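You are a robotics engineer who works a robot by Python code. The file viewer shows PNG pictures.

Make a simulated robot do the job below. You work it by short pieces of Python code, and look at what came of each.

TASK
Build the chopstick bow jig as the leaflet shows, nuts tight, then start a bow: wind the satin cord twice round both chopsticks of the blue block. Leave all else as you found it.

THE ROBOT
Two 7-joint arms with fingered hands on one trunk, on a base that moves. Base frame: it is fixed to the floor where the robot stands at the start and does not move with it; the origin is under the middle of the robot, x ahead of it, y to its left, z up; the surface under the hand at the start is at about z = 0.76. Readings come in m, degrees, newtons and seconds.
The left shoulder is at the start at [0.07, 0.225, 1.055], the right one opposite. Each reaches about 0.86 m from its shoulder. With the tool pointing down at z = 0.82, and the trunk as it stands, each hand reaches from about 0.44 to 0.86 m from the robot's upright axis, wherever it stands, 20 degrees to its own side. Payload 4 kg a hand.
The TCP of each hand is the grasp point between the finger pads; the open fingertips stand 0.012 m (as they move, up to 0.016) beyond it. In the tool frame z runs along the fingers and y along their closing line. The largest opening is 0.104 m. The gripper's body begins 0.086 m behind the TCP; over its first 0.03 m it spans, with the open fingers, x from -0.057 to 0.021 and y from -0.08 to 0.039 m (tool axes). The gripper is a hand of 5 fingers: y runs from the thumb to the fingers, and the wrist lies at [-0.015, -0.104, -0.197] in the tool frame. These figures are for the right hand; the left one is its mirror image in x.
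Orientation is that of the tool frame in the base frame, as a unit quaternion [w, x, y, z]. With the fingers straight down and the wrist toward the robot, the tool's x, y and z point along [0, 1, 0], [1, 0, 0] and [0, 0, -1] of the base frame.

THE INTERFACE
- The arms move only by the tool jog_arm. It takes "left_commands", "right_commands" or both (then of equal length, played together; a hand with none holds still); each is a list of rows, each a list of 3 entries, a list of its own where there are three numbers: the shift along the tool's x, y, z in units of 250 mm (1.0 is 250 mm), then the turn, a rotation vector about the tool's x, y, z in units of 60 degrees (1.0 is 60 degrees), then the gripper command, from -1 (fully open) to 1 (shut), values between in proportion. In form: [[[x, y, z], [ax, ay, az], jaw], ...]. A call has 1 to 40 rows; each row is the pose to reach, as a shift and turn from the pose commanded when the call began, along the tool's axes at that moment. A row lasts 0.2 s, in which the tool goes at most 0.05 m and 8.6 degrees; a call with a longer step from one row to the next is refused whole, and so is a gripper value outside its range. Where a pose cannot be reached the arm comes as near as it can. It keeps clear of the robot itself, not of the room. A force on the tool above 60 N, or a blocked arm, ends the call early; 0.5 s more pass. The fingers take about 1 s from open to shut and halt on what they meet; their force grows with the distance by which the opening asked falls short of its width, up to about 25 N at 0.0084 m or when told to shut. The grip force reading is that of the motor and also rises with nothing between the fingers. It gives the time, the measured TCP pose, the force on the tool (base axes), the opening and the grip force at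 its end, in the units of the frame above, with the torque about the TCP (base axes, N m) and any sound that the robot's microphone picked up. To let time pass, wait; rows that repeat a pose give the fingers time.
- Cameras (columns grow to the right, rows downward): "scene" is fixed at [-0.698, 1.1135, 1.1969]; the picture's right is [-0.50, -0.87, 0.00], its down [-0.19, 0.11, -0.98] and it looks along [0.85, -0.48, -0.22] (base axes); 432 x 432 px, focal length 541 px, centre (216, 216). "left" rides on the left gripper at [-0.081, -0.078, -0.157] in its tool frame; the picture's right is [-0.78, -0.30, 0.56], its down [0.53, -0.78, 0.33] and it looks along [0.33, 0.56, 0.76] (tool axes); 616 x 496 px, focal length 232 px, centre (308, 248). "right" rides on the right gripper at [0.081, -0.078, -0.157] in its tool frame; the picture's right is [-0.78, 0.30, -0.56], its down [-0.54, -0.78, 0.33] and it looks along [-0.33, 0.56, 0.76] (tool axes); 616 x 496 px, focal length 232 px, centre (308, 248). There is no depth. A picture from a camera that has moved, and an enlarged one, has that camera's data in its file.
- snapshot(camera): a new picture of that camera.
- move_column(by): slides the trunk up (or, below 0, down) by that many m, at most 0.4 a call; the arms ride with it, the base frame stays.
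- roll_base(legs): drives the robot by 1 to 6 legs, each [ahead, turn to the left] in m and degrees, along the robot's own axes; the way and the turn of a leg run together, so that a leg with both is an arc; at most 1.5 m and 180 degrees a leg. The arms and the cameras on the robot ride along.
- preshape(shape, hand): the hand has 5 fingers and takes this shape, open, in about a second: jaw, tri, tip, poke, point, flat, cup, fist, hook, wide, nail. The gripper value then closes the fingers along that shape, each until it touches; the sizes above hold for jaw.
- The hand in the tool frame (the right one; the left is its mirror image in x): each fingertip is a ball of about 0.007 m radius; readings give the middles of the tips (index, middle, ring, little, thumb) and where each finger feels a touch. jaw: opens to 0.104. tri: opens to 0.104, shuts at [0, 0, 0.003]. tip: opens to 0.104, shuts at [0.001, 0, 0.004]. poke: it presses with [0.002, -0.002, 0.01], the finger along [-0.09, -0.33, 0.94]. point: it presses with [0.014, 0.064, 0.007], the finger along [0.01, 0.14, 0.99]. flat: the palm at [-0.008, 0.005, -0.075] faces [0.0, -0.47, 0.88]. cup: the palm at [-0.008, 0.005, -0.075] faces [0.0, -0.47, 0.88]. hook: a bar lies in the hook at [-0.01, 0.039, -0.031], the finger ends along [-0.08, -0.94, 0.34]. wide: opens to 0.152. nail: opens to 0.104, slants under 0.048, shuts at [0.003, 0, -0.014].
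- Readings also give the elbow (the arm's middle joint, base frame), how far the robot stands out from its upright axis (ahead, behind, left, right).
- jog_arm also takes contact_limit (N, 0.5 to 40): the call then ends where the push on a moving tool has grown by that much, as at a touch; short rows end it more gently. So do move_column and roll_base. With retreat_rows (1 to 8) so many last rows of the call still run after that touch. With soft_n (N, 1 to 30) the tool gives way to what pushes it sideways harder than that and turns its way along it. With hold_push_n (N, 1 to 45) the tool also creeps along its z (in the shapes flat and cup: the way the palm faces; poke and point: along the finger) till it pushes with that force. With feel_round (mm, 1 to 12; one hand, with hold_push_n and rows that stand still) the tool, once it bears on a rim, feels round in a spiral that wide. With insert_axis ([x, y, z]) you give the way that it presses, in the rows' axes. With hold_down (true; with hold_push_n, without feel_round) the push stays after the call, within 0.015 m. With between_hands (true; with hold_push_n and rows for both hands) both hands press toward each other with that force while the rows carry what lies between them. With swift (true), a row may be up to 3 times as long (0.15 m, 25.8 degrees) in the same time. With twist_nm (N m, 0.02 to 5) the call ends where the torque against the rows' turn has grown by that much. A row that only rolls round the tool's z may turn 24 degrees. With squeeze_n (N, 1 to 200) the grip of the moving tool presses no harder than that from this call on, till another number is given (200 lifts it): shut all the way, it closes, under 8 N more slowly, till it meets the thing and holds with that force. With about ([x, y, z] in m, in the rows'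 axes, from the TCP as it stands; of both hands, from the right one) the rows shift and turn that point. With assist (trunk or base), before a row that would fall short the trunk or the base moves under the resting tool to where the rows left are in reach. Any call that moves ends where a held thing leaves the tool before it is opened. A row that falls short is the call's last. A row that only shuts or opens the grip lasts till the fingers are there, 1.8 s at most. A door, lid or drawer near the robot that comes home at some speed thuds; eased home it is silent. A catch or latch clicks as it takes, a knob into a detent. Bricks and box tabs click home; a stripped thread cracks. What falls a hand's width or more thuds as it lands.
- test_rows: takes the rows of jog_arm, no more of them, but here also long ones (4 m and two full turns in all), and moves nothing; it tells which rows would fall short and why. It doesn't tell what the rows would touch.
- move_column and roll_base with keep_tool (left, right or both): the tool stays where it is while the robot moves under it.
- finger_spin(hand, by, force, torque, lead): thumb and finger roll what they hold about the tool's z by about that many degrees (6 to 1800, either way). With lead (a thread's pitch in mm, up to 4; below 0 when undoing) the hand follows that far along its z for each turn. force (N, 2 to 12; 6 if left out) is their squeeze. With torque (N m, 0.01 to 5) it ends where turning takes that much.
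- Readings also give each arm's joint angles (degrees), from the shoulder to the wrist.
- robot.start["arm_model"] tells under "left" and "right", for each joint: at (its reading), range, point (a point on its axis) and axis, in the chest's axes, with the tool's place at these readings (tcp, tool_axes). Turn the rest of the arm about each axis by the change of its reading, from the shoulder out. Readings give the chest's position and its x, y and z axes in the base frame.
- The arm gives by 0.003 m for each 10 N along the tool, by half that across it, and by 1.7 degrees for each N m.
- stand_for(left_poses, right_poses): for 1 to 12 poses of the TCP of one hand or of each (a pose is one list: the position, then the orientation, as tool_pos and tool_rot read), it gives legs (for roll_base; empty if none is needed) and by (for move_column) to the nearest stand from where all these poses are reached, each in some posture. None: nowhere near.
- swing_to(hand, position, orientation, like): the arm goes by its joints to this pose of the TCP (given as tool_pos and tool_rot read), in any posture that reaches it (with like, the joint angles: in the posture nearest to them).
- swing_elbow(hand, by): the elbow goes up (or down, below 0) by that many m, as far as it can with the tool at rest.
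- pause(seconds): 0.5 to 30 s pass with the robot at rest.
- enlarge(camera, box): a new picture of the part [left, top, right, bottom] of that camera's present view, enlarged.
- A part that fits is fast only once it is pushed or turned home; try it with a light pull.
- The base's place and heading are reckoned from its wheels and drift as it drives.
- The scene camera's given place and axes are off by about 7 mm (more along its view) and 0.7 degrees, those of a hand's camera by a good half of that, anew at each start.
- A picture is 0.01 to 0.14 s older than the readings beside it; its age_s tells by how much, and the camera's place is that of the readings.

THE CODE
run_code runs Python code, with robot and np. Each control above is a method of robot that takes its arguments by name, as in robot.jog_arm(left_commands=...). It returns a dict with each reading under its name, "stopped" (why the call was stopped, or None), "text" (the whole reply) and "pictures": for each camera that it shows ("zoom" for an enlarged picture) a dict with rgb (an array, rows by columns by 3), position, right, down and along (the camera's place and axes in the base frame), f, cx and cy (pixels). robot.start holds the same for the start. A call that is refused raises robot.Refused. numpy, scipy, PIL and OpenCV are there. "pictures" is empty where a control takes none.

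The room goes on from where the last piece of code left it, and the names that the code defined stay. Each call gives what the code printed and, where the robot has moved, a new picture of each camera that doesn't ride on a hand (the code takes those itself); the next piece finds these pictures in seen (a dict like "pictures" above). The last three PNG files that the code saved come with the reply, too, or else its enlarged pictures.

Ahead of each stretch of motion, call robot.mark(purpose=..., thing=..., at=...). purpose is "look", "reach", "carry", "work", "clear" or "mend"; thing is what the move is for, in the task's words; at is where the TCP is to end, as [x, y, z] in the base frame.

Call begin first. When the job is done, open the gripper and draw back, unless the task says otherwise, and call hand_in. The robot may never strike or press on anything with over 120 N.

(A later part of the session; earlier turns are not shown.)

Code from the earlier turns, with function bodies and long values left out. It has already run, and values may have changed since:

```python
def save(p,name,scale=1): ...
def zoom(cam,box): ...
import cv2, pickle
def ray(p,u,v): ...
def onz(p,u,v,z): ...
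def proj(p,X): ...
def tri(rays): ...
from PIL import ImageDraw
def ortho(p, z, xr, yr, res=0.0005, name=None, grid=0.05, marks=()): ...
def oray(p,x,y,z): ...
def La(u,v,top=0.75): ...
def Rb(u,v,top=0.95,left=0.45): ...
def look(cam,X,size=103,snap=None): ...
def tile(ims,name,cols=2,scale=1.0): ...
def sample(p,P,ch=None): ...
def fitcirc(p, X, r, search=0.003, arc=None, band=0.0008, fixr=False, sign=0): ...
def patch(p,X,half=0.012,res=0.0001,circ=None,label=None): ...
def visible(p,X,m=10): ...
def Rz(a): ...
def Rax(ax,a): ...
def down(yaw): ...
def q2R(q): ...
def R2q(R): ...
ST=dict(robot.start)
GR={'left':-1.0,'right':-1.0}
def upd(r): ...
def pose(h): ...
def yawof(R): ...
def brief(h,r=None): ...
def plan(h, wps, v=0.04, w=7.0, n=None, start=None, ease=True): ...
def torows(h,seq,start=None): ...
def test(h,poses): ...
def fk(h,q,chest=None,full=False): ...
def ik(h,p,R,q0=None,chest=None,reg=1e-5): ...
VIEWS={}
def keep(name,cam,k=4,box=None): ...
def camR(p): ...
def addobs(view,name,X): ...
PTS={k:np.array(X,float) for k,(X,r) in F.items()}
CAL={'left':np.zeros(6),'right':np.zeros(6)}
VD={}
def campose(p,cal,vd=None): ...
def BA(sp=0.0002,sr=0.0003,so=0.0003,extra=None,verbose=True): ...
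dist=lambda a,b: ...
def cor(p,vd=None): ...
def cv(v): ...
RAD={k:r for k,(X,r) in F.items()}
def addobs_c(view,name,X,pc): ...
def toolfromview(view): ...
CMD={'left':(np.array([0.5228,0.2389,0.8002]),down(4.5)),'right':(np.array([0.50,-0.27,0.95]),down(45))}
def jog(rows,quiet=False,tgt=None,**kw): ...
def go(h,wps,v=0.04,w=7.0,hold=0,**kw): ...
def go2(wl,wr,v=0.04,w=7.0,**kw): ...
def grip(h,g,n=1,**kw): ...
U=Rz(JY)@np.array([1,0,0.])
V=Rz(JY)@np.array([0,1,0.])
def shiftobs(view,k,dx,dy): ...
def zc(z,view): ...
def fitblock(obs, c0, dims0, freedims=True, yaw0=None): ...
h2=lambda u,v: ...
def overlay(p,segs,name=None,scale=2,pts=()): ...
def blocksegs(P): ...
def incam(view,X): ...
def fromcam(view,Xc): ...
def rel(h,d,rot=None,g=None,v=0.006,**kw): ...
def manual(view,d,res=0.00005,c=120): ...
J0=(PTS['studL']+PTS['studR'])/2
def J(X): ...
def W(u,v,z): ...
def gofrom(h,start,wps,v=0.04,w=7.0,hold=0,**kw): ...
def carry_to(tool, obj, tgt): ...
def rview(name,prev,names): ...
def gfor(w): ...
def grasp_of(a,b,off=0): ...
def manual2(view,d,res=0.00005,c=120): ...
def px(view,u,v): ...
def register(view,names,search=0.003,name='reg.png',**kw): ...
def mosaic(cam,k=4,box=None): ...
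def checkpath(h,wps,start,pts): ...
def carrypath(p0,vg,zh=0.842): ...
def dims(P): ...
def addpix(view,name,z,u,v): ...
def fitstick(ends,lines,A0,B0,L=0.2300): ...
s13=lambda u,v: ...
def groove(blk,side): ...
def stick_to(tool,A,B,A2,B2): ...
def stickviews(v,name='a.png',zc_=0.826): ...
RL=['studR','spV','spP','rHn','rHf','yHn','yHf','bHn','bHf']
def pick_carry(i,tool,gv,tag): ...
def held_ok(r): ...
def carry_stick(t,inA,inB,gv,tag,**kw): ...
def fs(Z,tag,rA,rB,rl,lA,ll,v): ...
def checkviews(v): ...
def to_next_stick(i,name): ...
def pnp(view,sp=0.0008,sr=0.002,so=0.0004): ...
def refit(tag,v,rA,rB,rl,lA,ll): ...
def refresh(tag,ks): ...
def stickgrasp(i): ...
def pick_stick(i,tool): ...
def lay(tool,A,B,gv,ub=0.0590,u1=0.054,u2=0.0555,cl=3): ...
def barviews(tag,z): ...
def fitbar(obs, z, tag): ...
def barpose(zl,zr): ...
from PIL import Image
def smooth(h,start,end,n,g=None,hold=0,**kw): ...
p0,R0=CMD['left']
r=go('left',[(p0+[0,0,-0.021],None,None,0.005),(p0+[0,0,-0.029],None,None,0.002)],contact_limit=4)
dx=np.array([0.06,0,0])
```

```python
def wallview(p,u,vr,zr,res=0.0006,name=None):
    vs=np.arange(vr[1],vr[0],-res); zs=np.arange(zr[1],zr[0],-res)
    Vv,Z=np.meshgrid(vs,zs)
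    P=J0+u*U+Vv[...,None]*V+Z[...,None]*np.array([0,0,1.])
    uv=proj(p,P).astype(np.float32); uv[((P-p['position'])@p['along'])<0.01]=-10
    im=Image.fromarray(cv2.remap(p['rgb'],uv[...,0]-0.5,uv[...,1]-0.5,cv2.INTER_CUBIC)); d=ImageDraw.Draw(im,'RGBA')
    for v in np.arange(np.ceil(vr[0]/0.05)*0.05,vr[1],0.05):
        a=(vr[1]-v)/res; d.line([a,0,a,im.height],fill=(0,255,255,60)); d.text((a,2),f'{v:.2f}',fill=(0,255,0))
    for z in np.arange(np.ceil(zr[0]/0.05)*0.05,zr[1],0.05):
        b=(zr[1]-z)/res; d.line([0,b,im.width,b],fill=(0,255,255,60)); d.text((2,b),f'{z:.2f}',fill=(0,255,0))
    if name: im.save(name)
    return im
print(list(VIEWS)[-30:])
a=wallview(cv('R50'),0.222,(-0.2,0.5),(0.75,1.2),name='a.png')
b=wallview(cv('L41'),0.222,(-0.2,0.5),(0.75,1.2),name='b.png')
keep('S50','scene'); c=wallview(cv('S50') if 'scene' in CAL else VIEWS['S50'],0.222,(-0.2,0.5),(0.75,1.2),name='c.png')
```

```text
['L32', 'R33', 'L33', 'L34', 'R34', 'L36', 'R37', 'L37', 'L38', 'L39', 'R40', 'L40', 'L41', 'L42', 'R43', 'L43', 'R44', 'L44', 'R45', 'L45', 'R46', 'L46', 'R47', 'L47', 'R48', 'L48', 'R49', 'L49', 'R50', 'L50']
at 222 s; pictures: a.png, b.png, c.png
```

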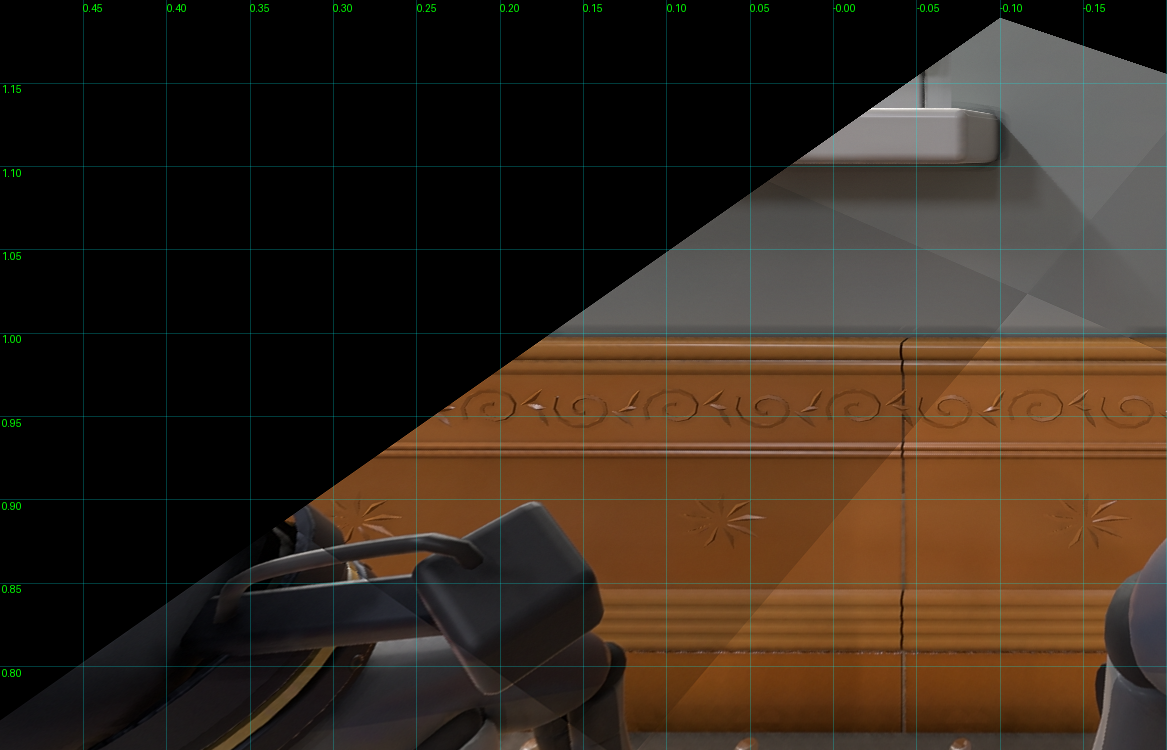

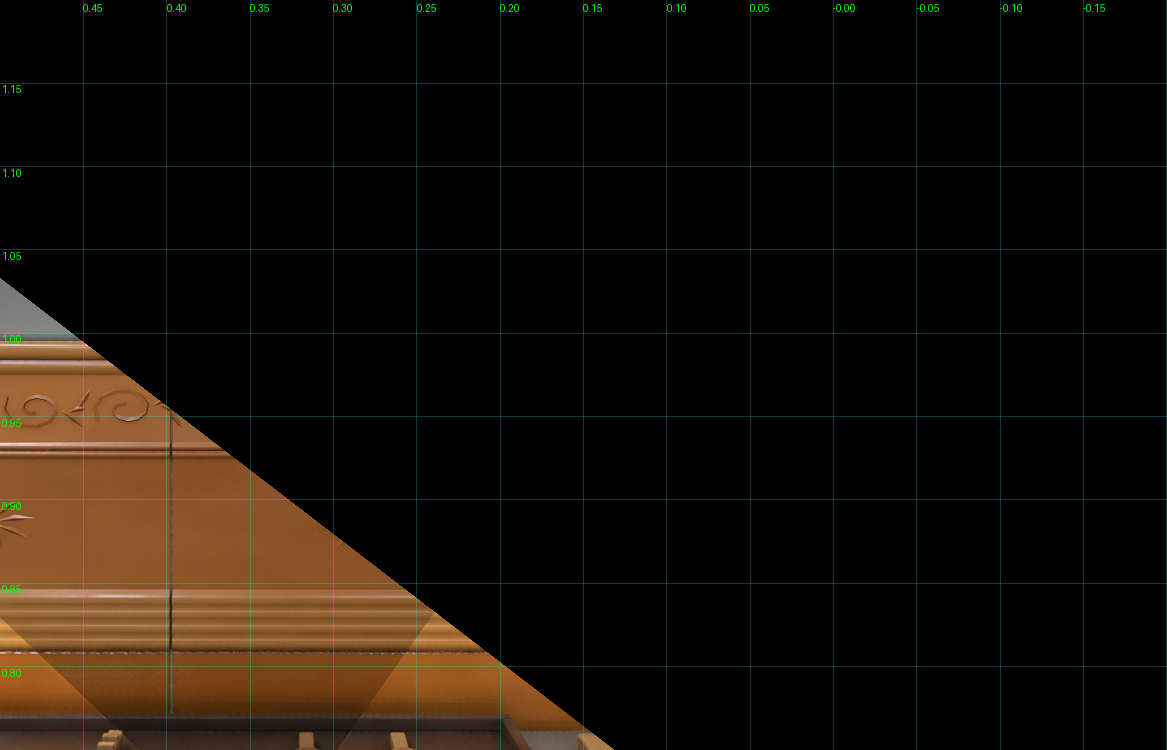

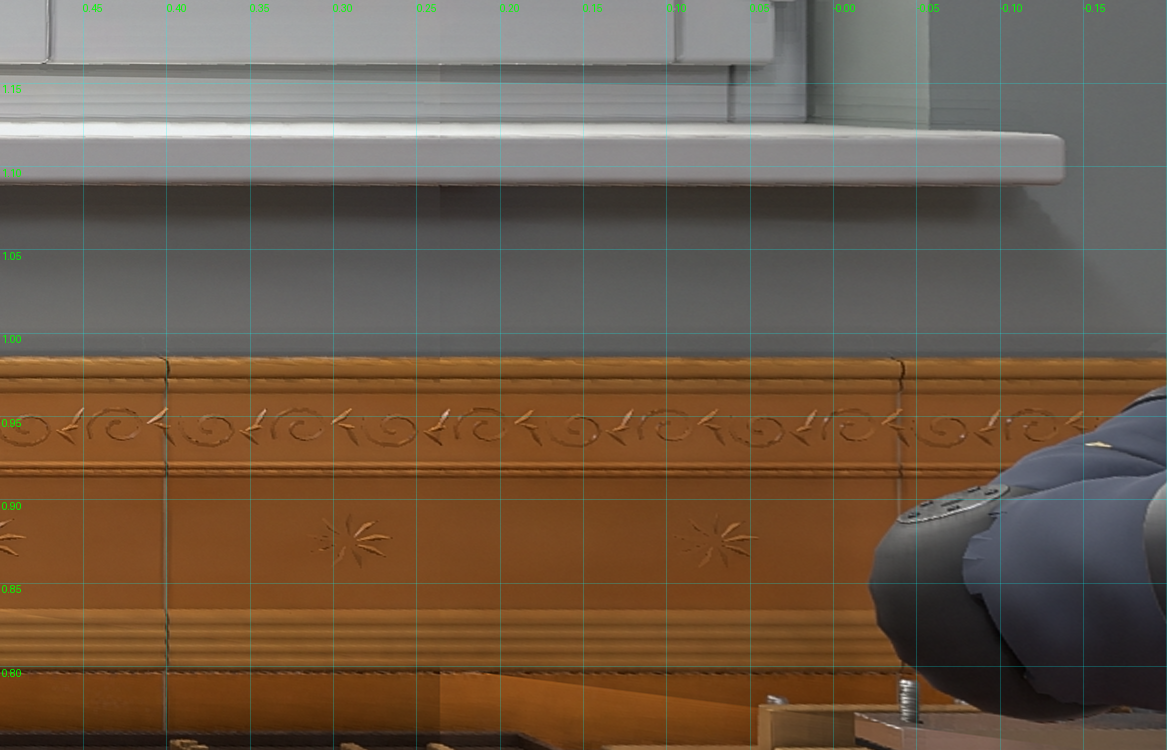

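```python
p0,R0=CMD['left']
robot.mark(purpose='clear',thing='metal bar',at=[float(a) for a in p0+[0,0,0.05]])
r=grip('left',gfor(0.046),n=1)
r=go('left',[(p0+[0,0,0.05],None,None,0.015)])
wR=PTS['washR'].copy()
robot.mark(purpose='reach',thing='washer',at=[float(a) for a in wR+[0,0,0.003]])
r=go('left',[(np.array([0.635,0.12,0.90]),down(-25),None),(np.array([wR[0]-0.07-0.02,wR[1],0.865]),down(-60),None)])
r=upd(robot.preshape(shape='tip',hand='left')); GR['left']=-1
print(r['left_fingertips'],r['left_width'])
r=upd(robot.roll_base(legs=[[0.07,0]],keep_tool='right'))
print(r['text'])
CMD['left']=pose('left'); CMD['right']=pose('right')
for c,n in(('left','a.png'),('right','b.png')):
    Image.fromarray(robot.snapshot(camera=c)['pictures'][c]['rgb']).resize((1232,992)).save(n)
```

```text
t=223.9 left: pos [ 0.6198 -0.0062  0.8422] yaw 4.62 z [ 0.0083  0.006  -0.9999] F [0.2, 0.1, -0.1] T [0.01, 0.0, 0.01] w 0.0475 g 0.0 stop None
    left_mean force: [0.29, 0.05, -0.13] | right_mean force: [-0.23, -0.01, 0.16] | left joints allow a turn about the tool's z of: [130.0, -80.0]
    meas-cmd mm [-0.3 -0.6  0.9] deg [0. 0. 0.]
t=225.4 left: pos [ 0.6204 -0.0079  0.8923] yaw 4.46 z [ 0.0083  0.006  -0.9999] F [0.1, -0.3, 0.4] T [0.0, -0.03, 0.0] w 0.0475 g 0.1 stop None
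    left joints allow a turn about the tool's z of: [130.0, -80.0]
    meas-cmd mm [ 0.3 -2.3  1. ] deg [ 0.    0.   -0.16]
t=228.0 left: pos [0.6573 0.2735 0.865 ] yaw -60.20 z [ 0.0044 -0.0009 -1.    ] F [0.6, 0.9, 0.3] T [0.02, 0.03, 0.0] w 0.0475 g 0.0 stop None
    left joints allow a turn about the tool's z of: [40.0, -180.0]
    meas-cmd mm [-1.1  0.7  0. ] deg [-0.05 -0.25 -0.2 ]
[[0.0001, 0.0582, 0.0023], [0.0093, -0.0036, -0.0428], [0.025, -0.0067, -0.0551], [0.0369, -0.0078, -0.0623], [0.0008, -0.0589, 0.0016]] 0.0935
time_s: 231.3
left_tool_pos: [0.7257, 0.2709, 0.8657]
left_tool_rot: [0.0, 0.966, 0.258, 0.002]
left_ft_force: [0.2, 0.9, -0.9]
left_wrist_torque: [-0.03, -0.01, 0.02]
left_width: 0.0915
left_grasp_force: 0.1
left_shape: tip
left_fingertips: [[-0.0003, 0.0587, 0.0015], [0.0089, -0.004, -0.047], [0.025, -0.0067, -0.0551], [0.0369, -0.0078, -0.0623], [-0.0003, -0.0587, 0.0009]]
left_joint angles: [68.8, 38.7, -45.4, 63.1, 86.3, -81.8, -44.7]
left_elbow: [0.3935, 0.4172, 0.9745]
right_tool_pos: [0.4957, -0.2711, 0.9507]
right_tool_rot: [0.0, 0.384, 0.923, 0.0]
right_ft_force: [0.0, 1.3, -0.1]
right_wrist_torque: [0.01, 0.02, 0.0]
right_width: 0.1034
right_grasp_force: 0.1
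right_shape: jaw
right_fingertips: [[0.0059, 0.0581, 0.003], [-0.0109, 0.0593, 0.0041], [-0.0286, 0.0591, 0.0], [-0.0426, 0.0566, -0.0193], [-0.0001, -0.059, 0.0019]]
right_joint angles: [72.7, 80.0, -52.9, 124.5, 99.2, -71.2, 0.0]
right_elbow: [0.2117, -0.5488, 1.0469]
trunk travel left (down, up): [-0.553, 0.387]
robot x, y, heading: [0.0645, 0.0, 0.1]
stands out: [0.723, 0.27, 0.498, 0.619]
chest position: [0.0689, 0.0004, 1.0591]
chest axes: [[1.0, -0.0019, 0.0001], [0.0019, 1.0, 0.0001], [-0.0001, -0.0001, 1.0]]
at 233 s; pictures: scene, a.png, b.png
```

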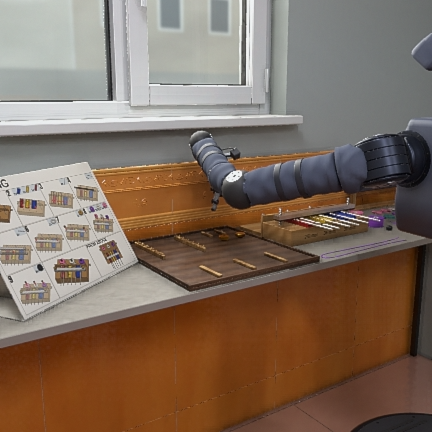

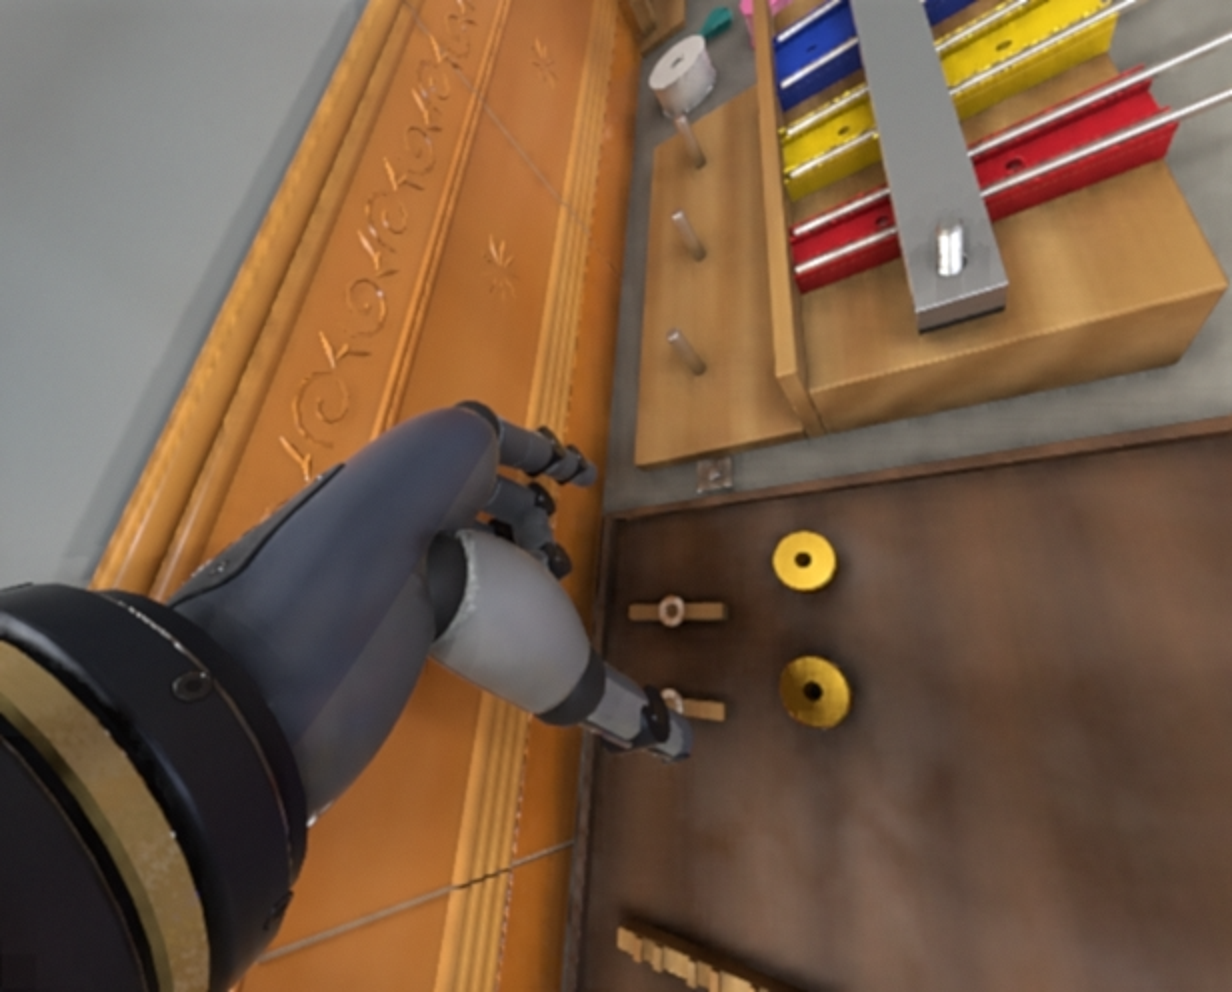

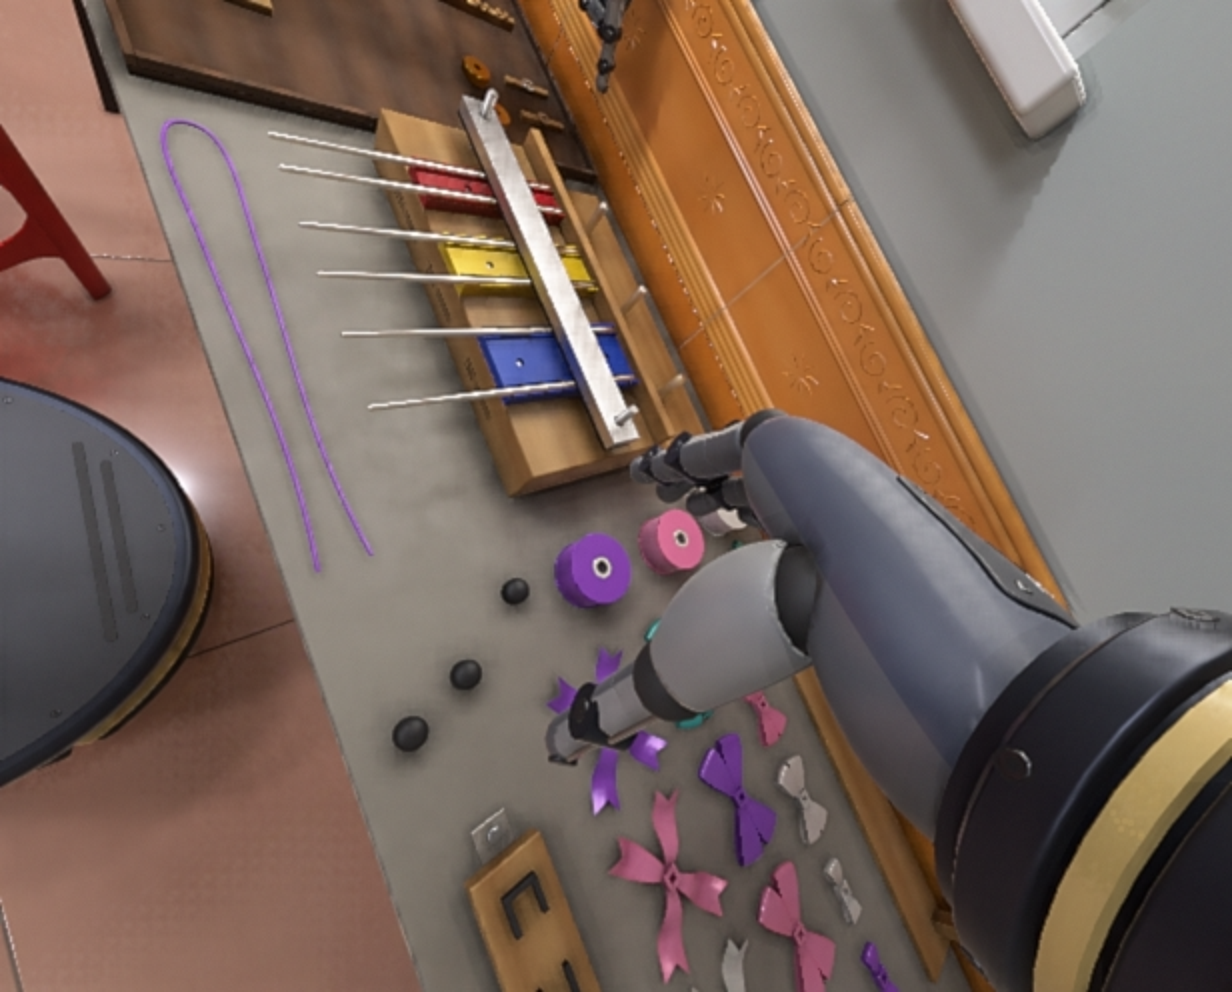

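```python
print(RL, RAD)
keep('R51','right'); VD['R51']=np.zeros(6); register('R51',['studR','studL','spV','spP','rHn','yHn','bHn'],search=0.006,name='a.png',sp=0.004,sr=0.004)
keep('L51','left'); VD['L51']=np.zeros(6); register('L51',['studL','rHn','rHf','yHn','yHf','bHf','nutL','nutR','washR'],search=0.006,name='b.png',sp=0.004,sr=0.004)
```

```text
['studR', 'spV', 'spP', 'rHn', 'rHf', 'yHn', 'yHf', 'bHn', 'bHf'] {'blueR': 0.0031, 'blueL': 0.0031, 'redL': 0.0031, 'redR': 0.0031, 'yelL': 0.0031, 'yelR': 0.0031, 'nutL': 0.0043, 'nutR': 0.0043, 'washL': 0.008, 'washR': 0.008, 'rubR': 0.0048, 'barR': 0.0049, 'barL': 0.0049, 'studL': 0.003, 'studR': 0.003, 'pRn': 0.0015, 'pRf': 0.0015, 'pYn': 0.0015, 'pYf': 0.0015, 'pBn': 0.0015, 'pBf': 0.0015, 'spV': 0.0083, 'spP': 0.0083, 'rubL': 0.0048, 'rHn': 0.0031, 'rHf': 0.0031, 'yHn': 0.0031, 'yHf': 0.0031, 'bHn': 0.0031, 'bHf': 0.0031}
R51 vd [-0.13 -0.97  0.57 -0.81  1.66 -2.11] res {'studR': 0.3, 'studL': 0.6, 'spV': 0.4, 'spP': 0.3, 'rHn': 0.6, 'yHn': 0.2, 'bHn': 0.7}
L51 vd [ 0.74 -0.15  0.19  0.65  0.27  0.09] res {'rHn': 0.8, 'rHf': 0.5, 'yHn': 0.4, 'yHf': 0.3, 'nutL': 0.2, 'nutR': 0.3, 'washR': 0.5}
at 253 s; pictures: a.png, b.png
```

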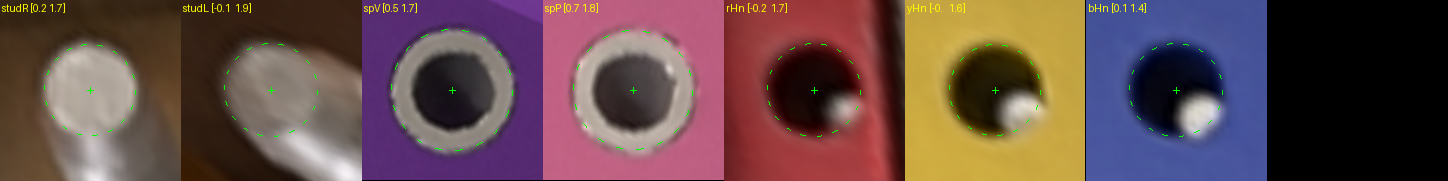

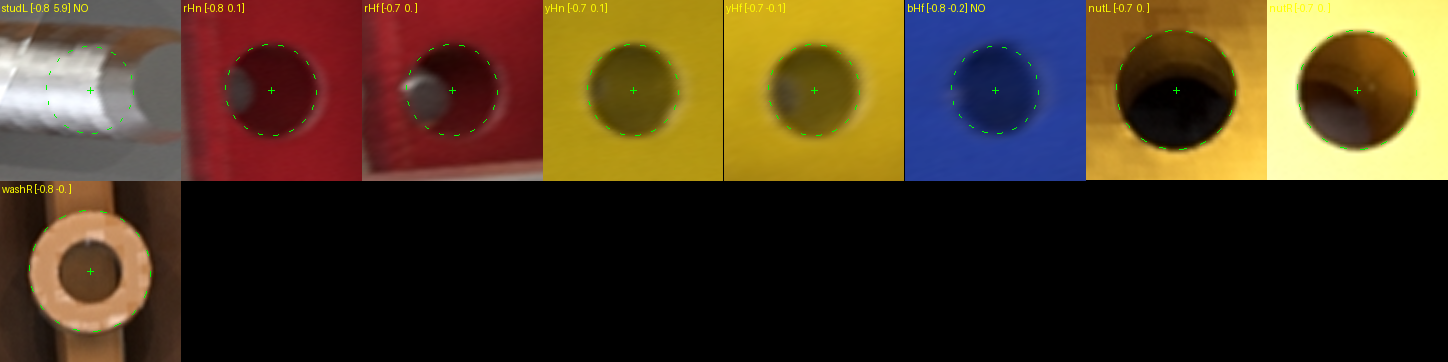

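```python
g={'pinL':np.array([0.746,0.109,0.819]),'pinM':np.array([0.754,0,0.819]),'pinR':np.array([0.763,-0.108,0.819])}
ims=[]
for v in('L51','R51'):
    for k,X in g.items(): ims.append(patch(cv(v),X,0.015,0.0001,label=v+k))
    ims.append(patch(cv(v),np.array([0.79,-0.25,0.792]),0.045,0.0003,label=v+'white'))
tile(ims,'a.png',4)
patch(cv('L51'),PTS['washR'],0.04,0.0001).save('b.png')
```

```text
at 253 s; pictures: a.png, b.png
```

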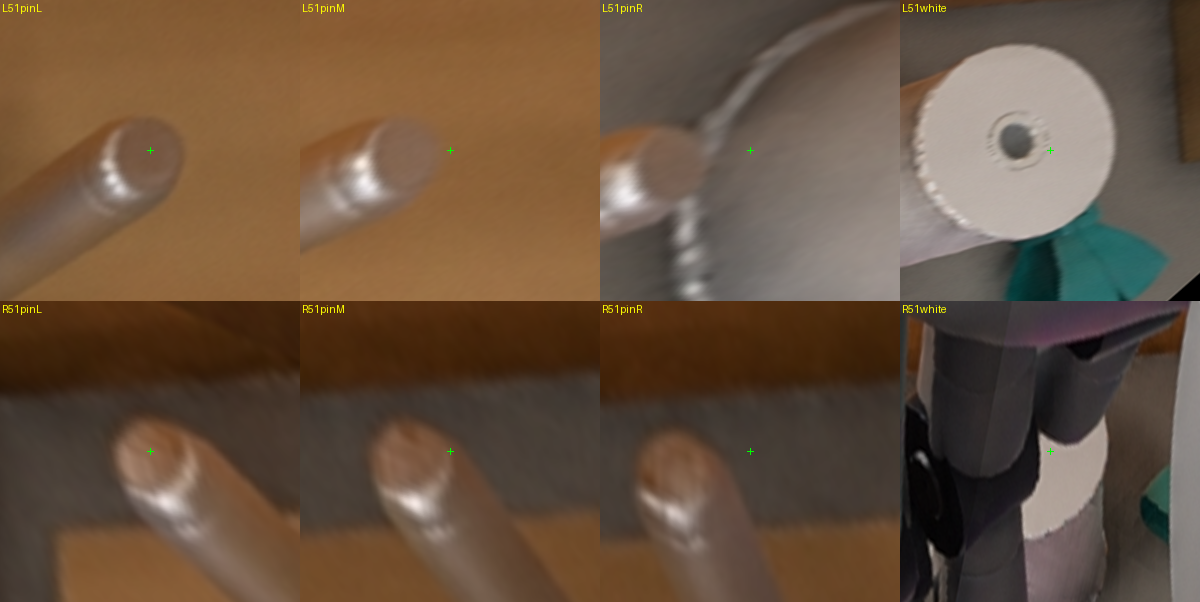

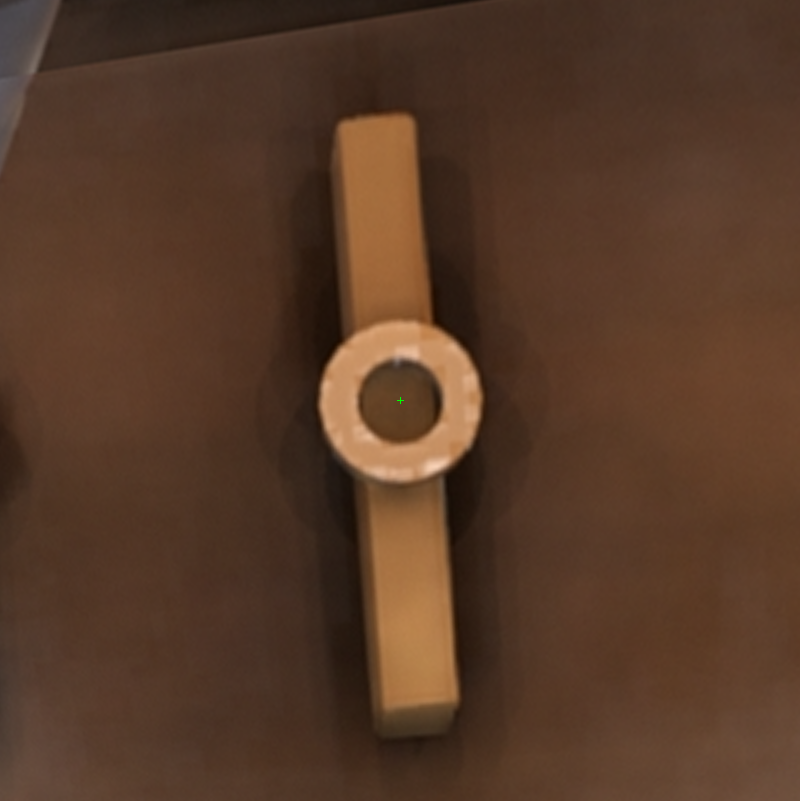

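```python
def pp(v,X,ab,res=0.0001,c=150):
    return oray(cv(v),*(np.array(X)+np.array([-(ab[1]-c)*res,-(ab[0]-c)*res,0])))
for k,a,b in(('pinL',(146,155),(151,154)),('pinM',(104,157),(107,157)),('pinR',(71,164),(74,164))):
    X,e=tri([pp('L51',g[k],a),pp('R51',g[k],b)]); PTS[k]=X; RAD[k]=0.0034; print(k,X,J(X),np.round(e,5))
PTS['spW']=np.array([0.7927,-0.2401,0.792]); RAD['spW']=0.0083
tool=toolfromview('L51'); print(tool[0],pose('left')[0],yawof(tool[1]))
robot.mark(purpose='reach',thing='washer',at=[float(a) for a in wR+[0,0,0.003]])
Rw=down(-60)
r=gofrom('left',tool,[(wR+[-0.004,0,0.05],Rw,gfor(0.034),0.02),(wR+[0,0,0.022],Rw,gfor(0.028),0.012)],contact_limit=3,hold=1)
print(r['left_fingertips'])
keep('L52','left'); register('L52',['rHn','rHf','yHn','yHf','nutL','nutR','washR','washL','pinL'],name='b.png',sp=0.0015)
tool=toolfromview('L52'); print(tool[0],pose('left')[0],yawof(tool[1]),tool[1][:,2])
z=look('left',wR+[0,0,0.01],130); Image.fromarray(z['rgb']).save('a.png')
```

```text
pinL [0.7457 0.1091 0.8188] [0.1357 0.1041 0.8188] [0.0001 0.0001]
pinM [0.7534 0.0044 0.8189] [ 0.1352 -0.0009  0.8189] [0. 0.]
pinR [ 0.7617 -0.1003  0.8189] [ 0.1353 -0.106   0.8189] [0. 0.]
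[0.728  0.2719 0.866 ] [0.7257 0.2709 0.8657] -60.058762599309
t=256.6 left: pos [0.7464 0.2726 0.8011] yaw -60.09 z [ 0.0039  0.001  -1.    ] F [1.2, -0.1, -0.5] T [0.0, -0.02, -0.03] w 0.0304 g 0.1 stop None
    left joints allow a turn about the tool's z of: [20.0, -170.0]
    meas-cmd mm [ 0.3  0.9 -0.9] deg [ 0.09 -0.22 -0.06]
[[0.0009, 0.022, 0.0038], [0.0089, -0.004, -0.047], [0.025, -0.0067, -0.0551], [0.0369, -0.0078, -0.0623], [-0.0005, -0.0227, 0.0035]]
L52 vd [ 1.38 -1.07  1.3   0.14 -0.7   0.55] res {'nutL': 0.5, 'nutR': 0.5, 'washR': 0.3, 'washL': 0.3}
[0.7479 0.2726 0.803 ] [0.7464 0.2726 0.8011] -60.094739154423955 [ 0.005   0.0025 -1.    ]
at 257 s; pictures: scene, b.png, a.png
```

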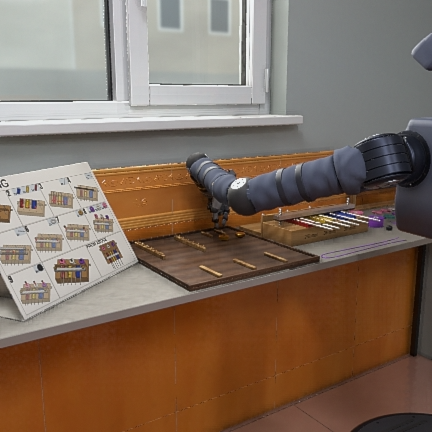

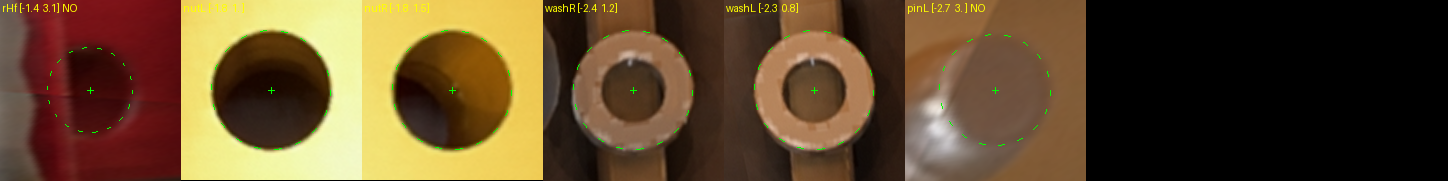

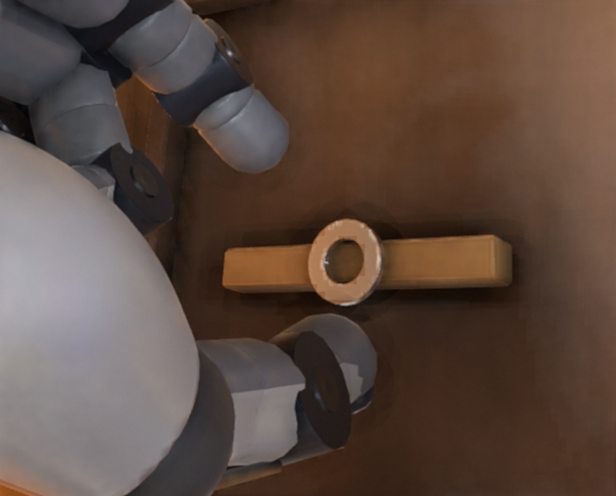

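```python
def tipview(view,h,X,size=100,tips=None,name='a.png',extra=()):
    z=zc(look(h,X,size),view); tl=toolfromview(view)
    S=2; im=Image.fromarray(z['rgb']).resize((z['rgb'].shape[1]*S,z['rgb'].shape[0]*S),Image.BICUBIC); d=ImageDraw.Draw(im)
    tips=ST[h+'_fingertips'] if tips is None else tips
    for t in (tips[0],tips[4]):
        C=tl[0]+tl[1]@np.array(t); a=C-z['position']; D=np.linalg.norm(a); a/=D
        e1=np.cross(a,[0,0,1]); e1/=np.linalg.norm(e1); e2=np.cross(a,e1)
        for th in np.radians(np.arange(0,360,10)):
            u,v=proj(z,C+0.007*(np.cos(th)*e1+np.sin(th)*e2))*S; d.ellipse([u-1,v-1,u+1,v+1],fill=(0,255,0))
        u,v=proj(z,C)*S; d.ellipse([u-2,v-2,u+2,v+2],fill=(255,0,0))
    for P in extra:
        u,v=proj(z,P)*S; d.ellipse([u-1,v-1,u+1,v+1],fill=(0,255,255))
    im.save(name); return z
z=tipview('L52','left',tool[0]+[0,0,-0.006],100)
```

```text
at 257 s; pictures: a.png
```

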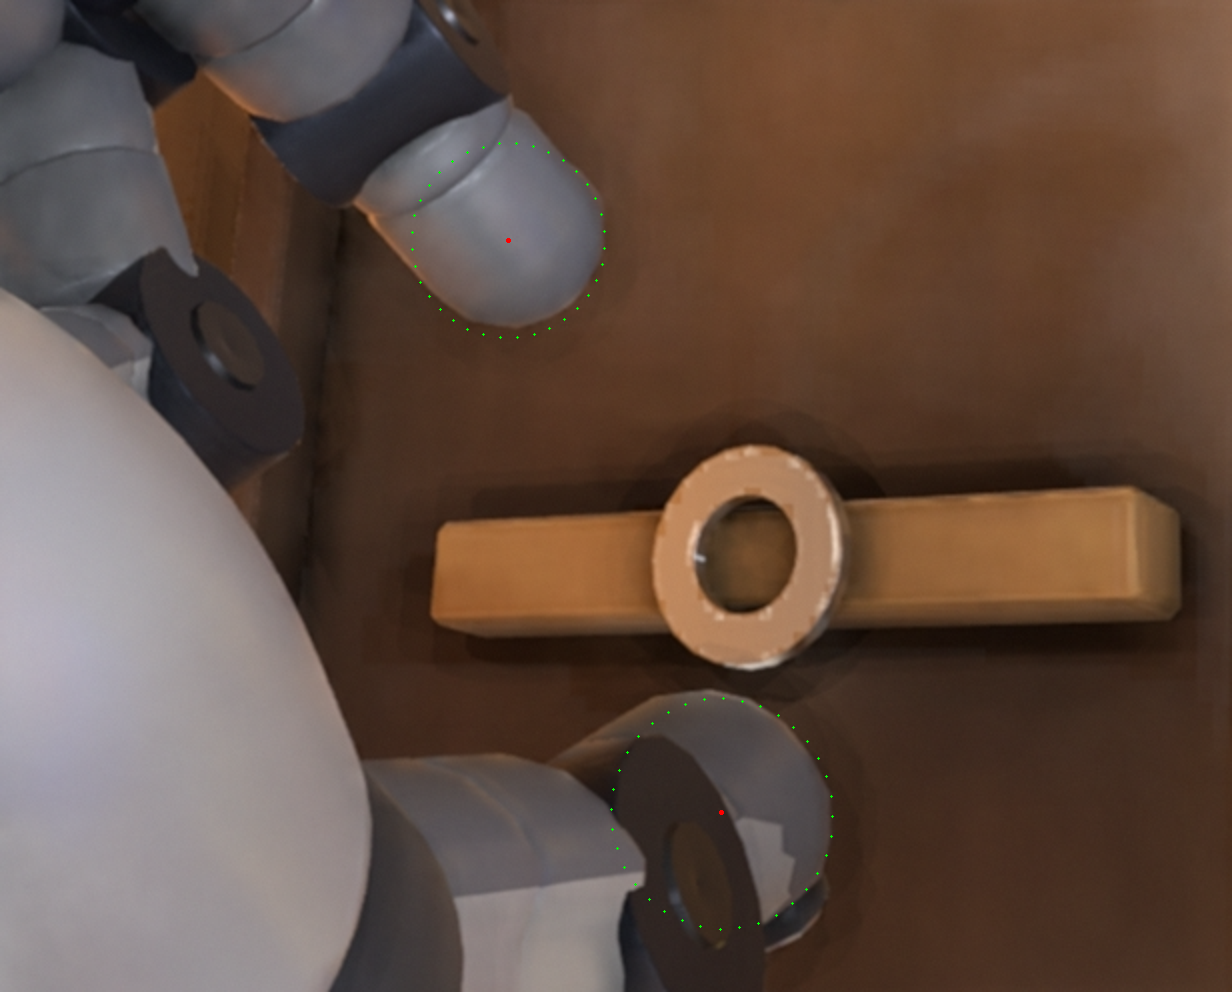

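```python
tg=np.array([wR[0],wR[1],0.7828])
r=gofrom('left',tool,[(tg+[0,0,0.005],Rw,gfor(0.026),0.006),(tg,Rw,gfor(0.025),0.0025)],contact_limit=2.5)
keep('L53','left'); register('L53',['nutL','nutR','washR','washL'],name='b.png',sp=0.0015)
tool=toolfromview('L53'); print(tool[0],pose('left')[0],yawof(tool[1]),tool[1][:,2],'err',tool[1].T@(tg-tool[0]))
print(r['left_fingertips'])
z=tipview('L53','left',tool[0],80)
```

```text
t=258.4 left: pos [0.7472 0.2722 0.7821] yaw -60.09 z [-0.0023 -0.0068 -1.    ] F [-0.3, 0.1, 0.2] T [0.02, -0.03, 0.02] w 0.0275 g 0.1 stop None
    left joints allow a turn about the tool's z of: [20.0, -170.0]
    meas-cmd mm [0.6 0.3 0.3] deg [-0.22 -0.16 -0.15]
L53 vd [ 1.51 -0.38 -0.08  0.64 -0.56 -0.45] res {'nutL': 0.5, 'nutR': 0.4, 'washR': 0.1, 'washL': 0.3}
[0.7489 0.2719 0.7828] [0.7472 0.2722 0.7821] -60.100210189417254 [-0.0007 -0.0052 -1.    ] err [ 0.0001 -0.0011 -0.    ]
[[-0.0003, 0.0201, 0.004], [0.0089, -0.004, -0.047], [0.025, -0.0067, -0.0551], [0.0369, -0.0078, -0.0623], [0.0, -0.0217, 0.0031]]
at 258 s; pictures: scene, b.png, a.png
```

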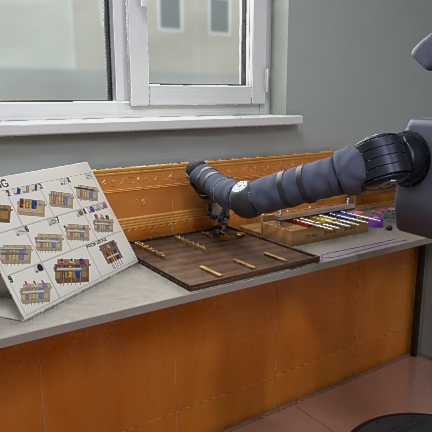

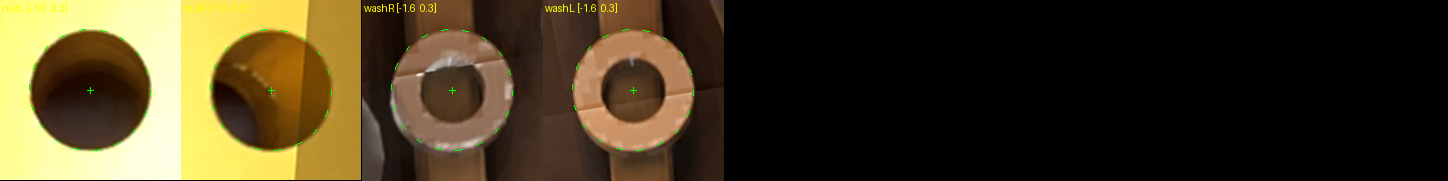

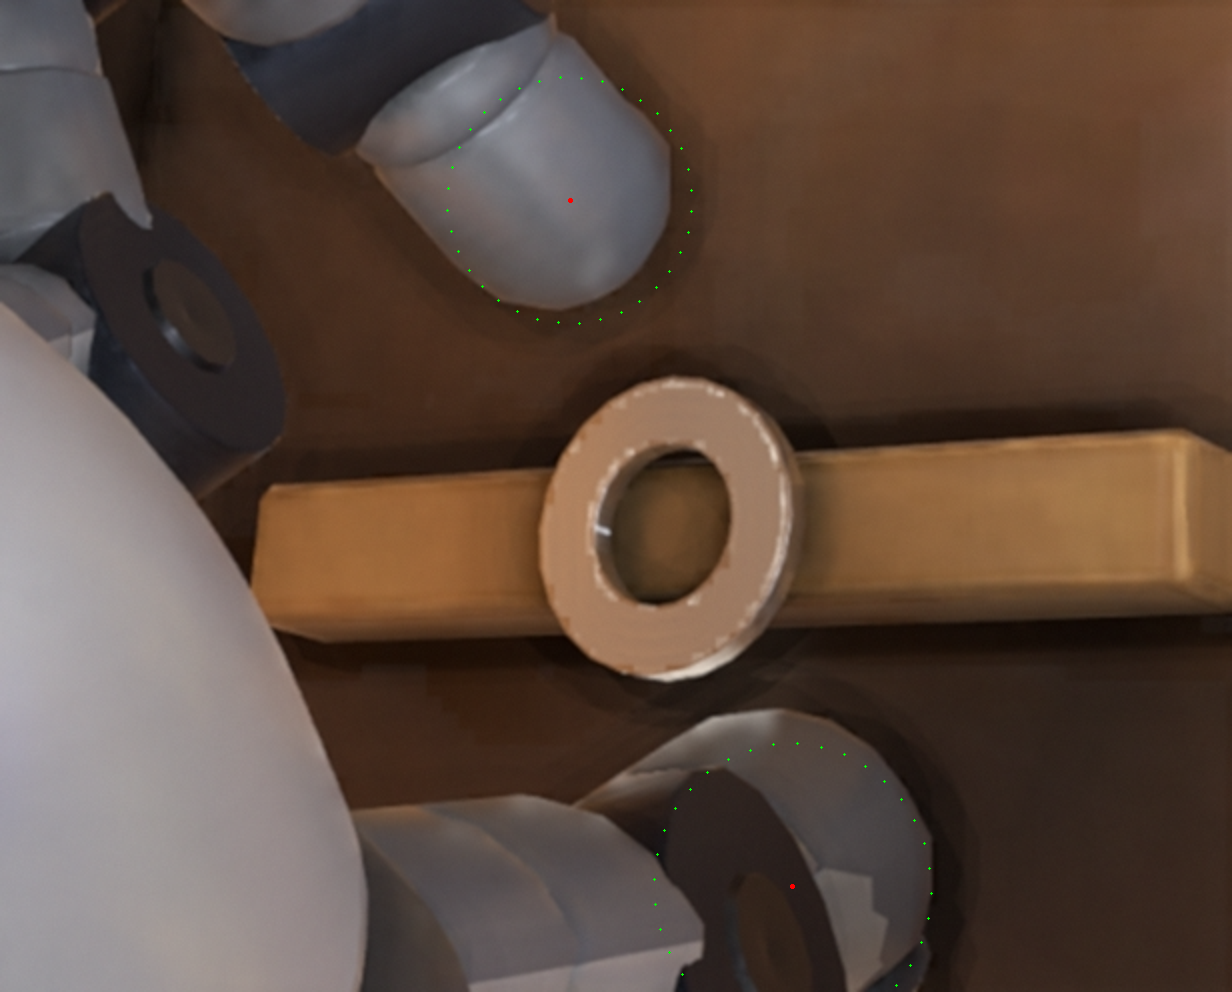

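```python
r=grip('left',1.0,n=1,squeeze_n=5)
print(r.get('left_touch'),r['left_fingertips'])
z=tipview('L53','left',tool[0],80)
```

```text
t=259.9 left: pos [0.7472 0.2722 0.7822] yaw -60.09 z [-0.0009 -0.0044 -1.    ] F [0.6, 0.0, 0.8] T [0.02, 0.0, 0.0] w 0.0111 g 4.8 stop None
    left_mean force: [-0.19, -0.03, 0.11] | left_touch: [[0.0003, 0.0083, 0.0036], -, -, -, [-0.0001, -0.0074, 0.0034]] | right_mean force: [-0.12, 0.01, 0.06] | left joints allow a turn about the tool's z of: [20.0, -170.0]
    meas-cmd mm [0.6 0.3 0.4] deg [-0.08 -0.24 -0.15]
[[0.0003, 0.0083, 0.0036], None, None, None, [-0.0001, -0.0074, 0.0034]] [[-0.001, 0.0125, 0.0044], [0.0092, -0.0043, -0.0519], [0.0244, -0.0073, -0.0593], [0.036, -0.0071, -0.0655], [0.0001, -0.0131, 0.0029]]
at 260 s; pictures: scene, a.png
```

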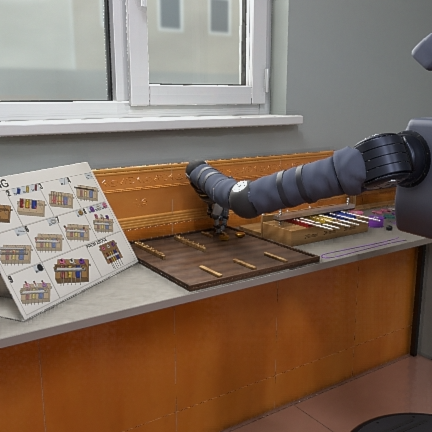

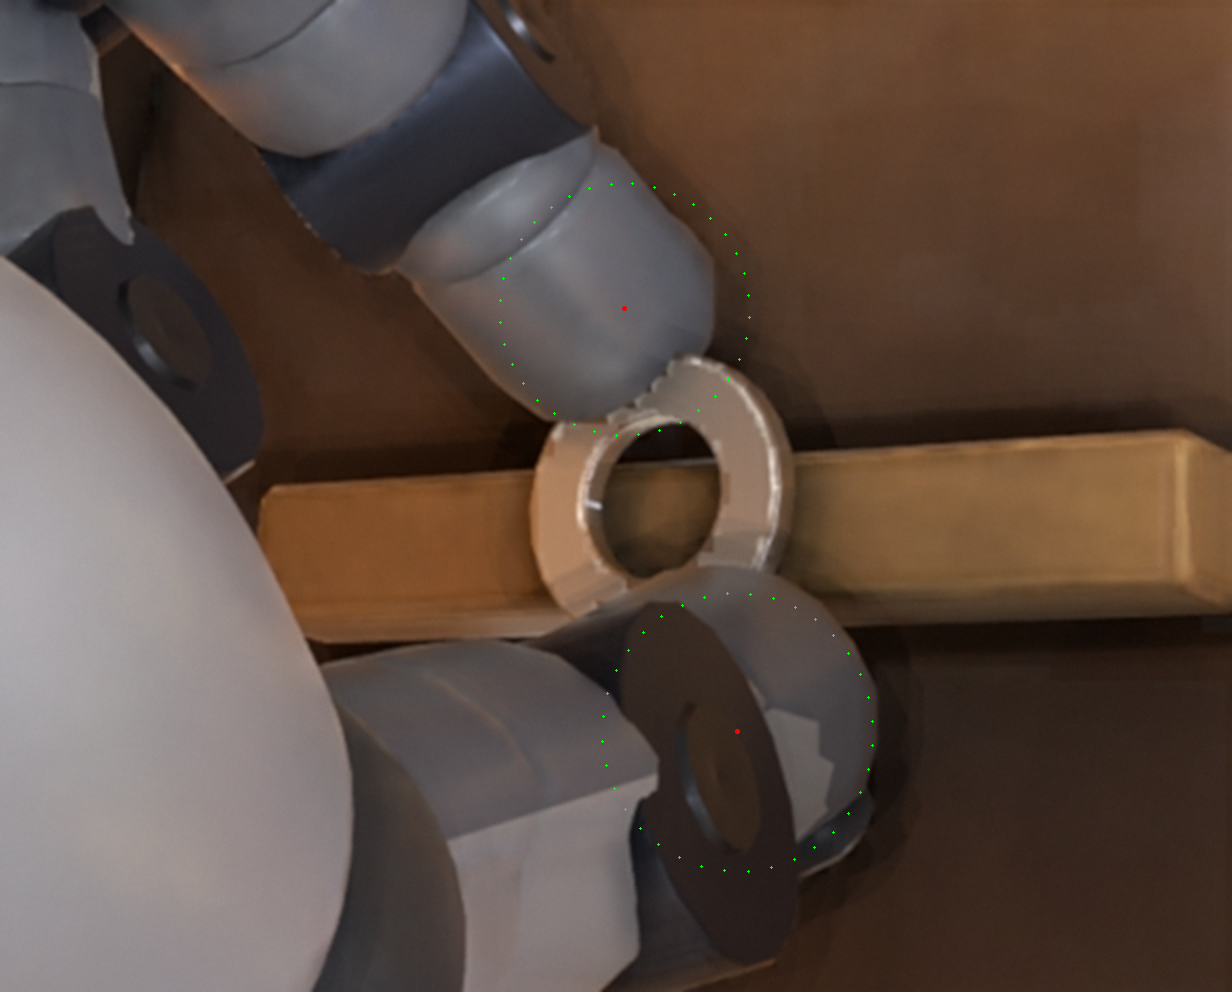

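```python
keep('L54','left'); register('L54',['nutL','nutR','washL'],name=None,sp=0.0015)
tool=toolfromview('L54')
C,rr,e=fitcirc(cv('L54'),wR,0.0044,search=0.002,band=0.0003,arc=(-60,60)); print(C,rr,e)
C,rr,e=fitcirc(cv('L54'),wR,0.0044,search=0.002,band=0.0003); print(C,rr,e)
patch(cv('L54'),C,0.012,0.00004,circ=[rr,0.008]).save('c.png')
wt=tool[1].T@(C-tool[0]); print('washer top in tool',wt)
sR=PTS['studR']
robot.mark(purpose='carry',thing='washer',at=[float(sR[0]),float(sR[1]),0.857])
hov=sR+[0,0,0.012]-Rw@wt*np.array([1,1,0])
r=gofrom('left',tool,[(tool[0]+[0,0,0.016],None,None,0.008),(tool[0]+[-0.012,-0.01,0.07],None,None,0.025),(np.array([0.70,0.17,0.90]),None,None,0.035),(sR+[0.004,0.04,0.036],Rw,None,0.04),(hov,Rw,None,0.016)],hold=1)
print(r.get('left_touch'))
keep('L55','left'); register('L55',['spV','spP','spW','bHn','bHf','yHn','pinR'],name='b.png',sp=0.0015)
tool=toolfromview('L55'); print(tool[0],pose('left')[0],yawof(tool[1]),tool[1][:,2])
z=tipview('L55','left',tool[0]-[0,0,0.006],80)
```

```text
L54 vd [ 1.55 -0.39 -0.23  0.57 -0.58 -0.61] res {'nutL': 0.5, 'nutR': 0.5, 'washL': 0.3}
[0.748  0.2716 0.7803] 0.0045306868978235455 3.589257142550903e-05
[0.7493 0.2714 0.7803] 0.004271884595808967 8.396144092541501e-05
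washer top in tool [0.     0.0005 0.0025]
t=264.1 left: pos [ 0.6307 -0.1514  0.8746] yaw -59.98 z [-0.0097 -0.0026 -1.    ] F [0.0, 1.0, -0.6] T [0.0, -0.03, 0.03] w 0.0048 g 5.3 stop None
    left_touch: [[-0.0011, 0.0011, 0.0012], -, -, -, [-0.0014, -0.001, 0.0009]] | left joints allow a turn about the tool's z of: [60.0, -90.0]
    meas-cmd mm [ 1.5  2.  -0.7] deg [-0.28  0.29 -0.14]
[[-0.0011, 0.0011, 0.0012], None, None, None, [-0.0014, -0.001, 0.0009]]
L55 vd [ 2.2  -0.56  2.11  2.35  2.33  0.17] res {'spV': 1.1, 'spP': 1.2, 'spW': 14.3, 'bHn': 1.3, 'bHf': 0.8, 'pinR': 2.1}
L55 vd [ 1.59  0.02  1.59  0.31 -0.81 -0.82] res {'spV': 1.0, 'spP': 0.7, 'bHn': 0.9, 'bHf': 0.6, 'pinR': 0.6}
[ 0.6323 -0.1514  0.8762] [ 0.6307 -0.1514  0.8746] -60.04156614487493 [-0.009  -0.0004 -1.    ]
at 264 s; pictures: scene, c.png, b.png, a.png
```

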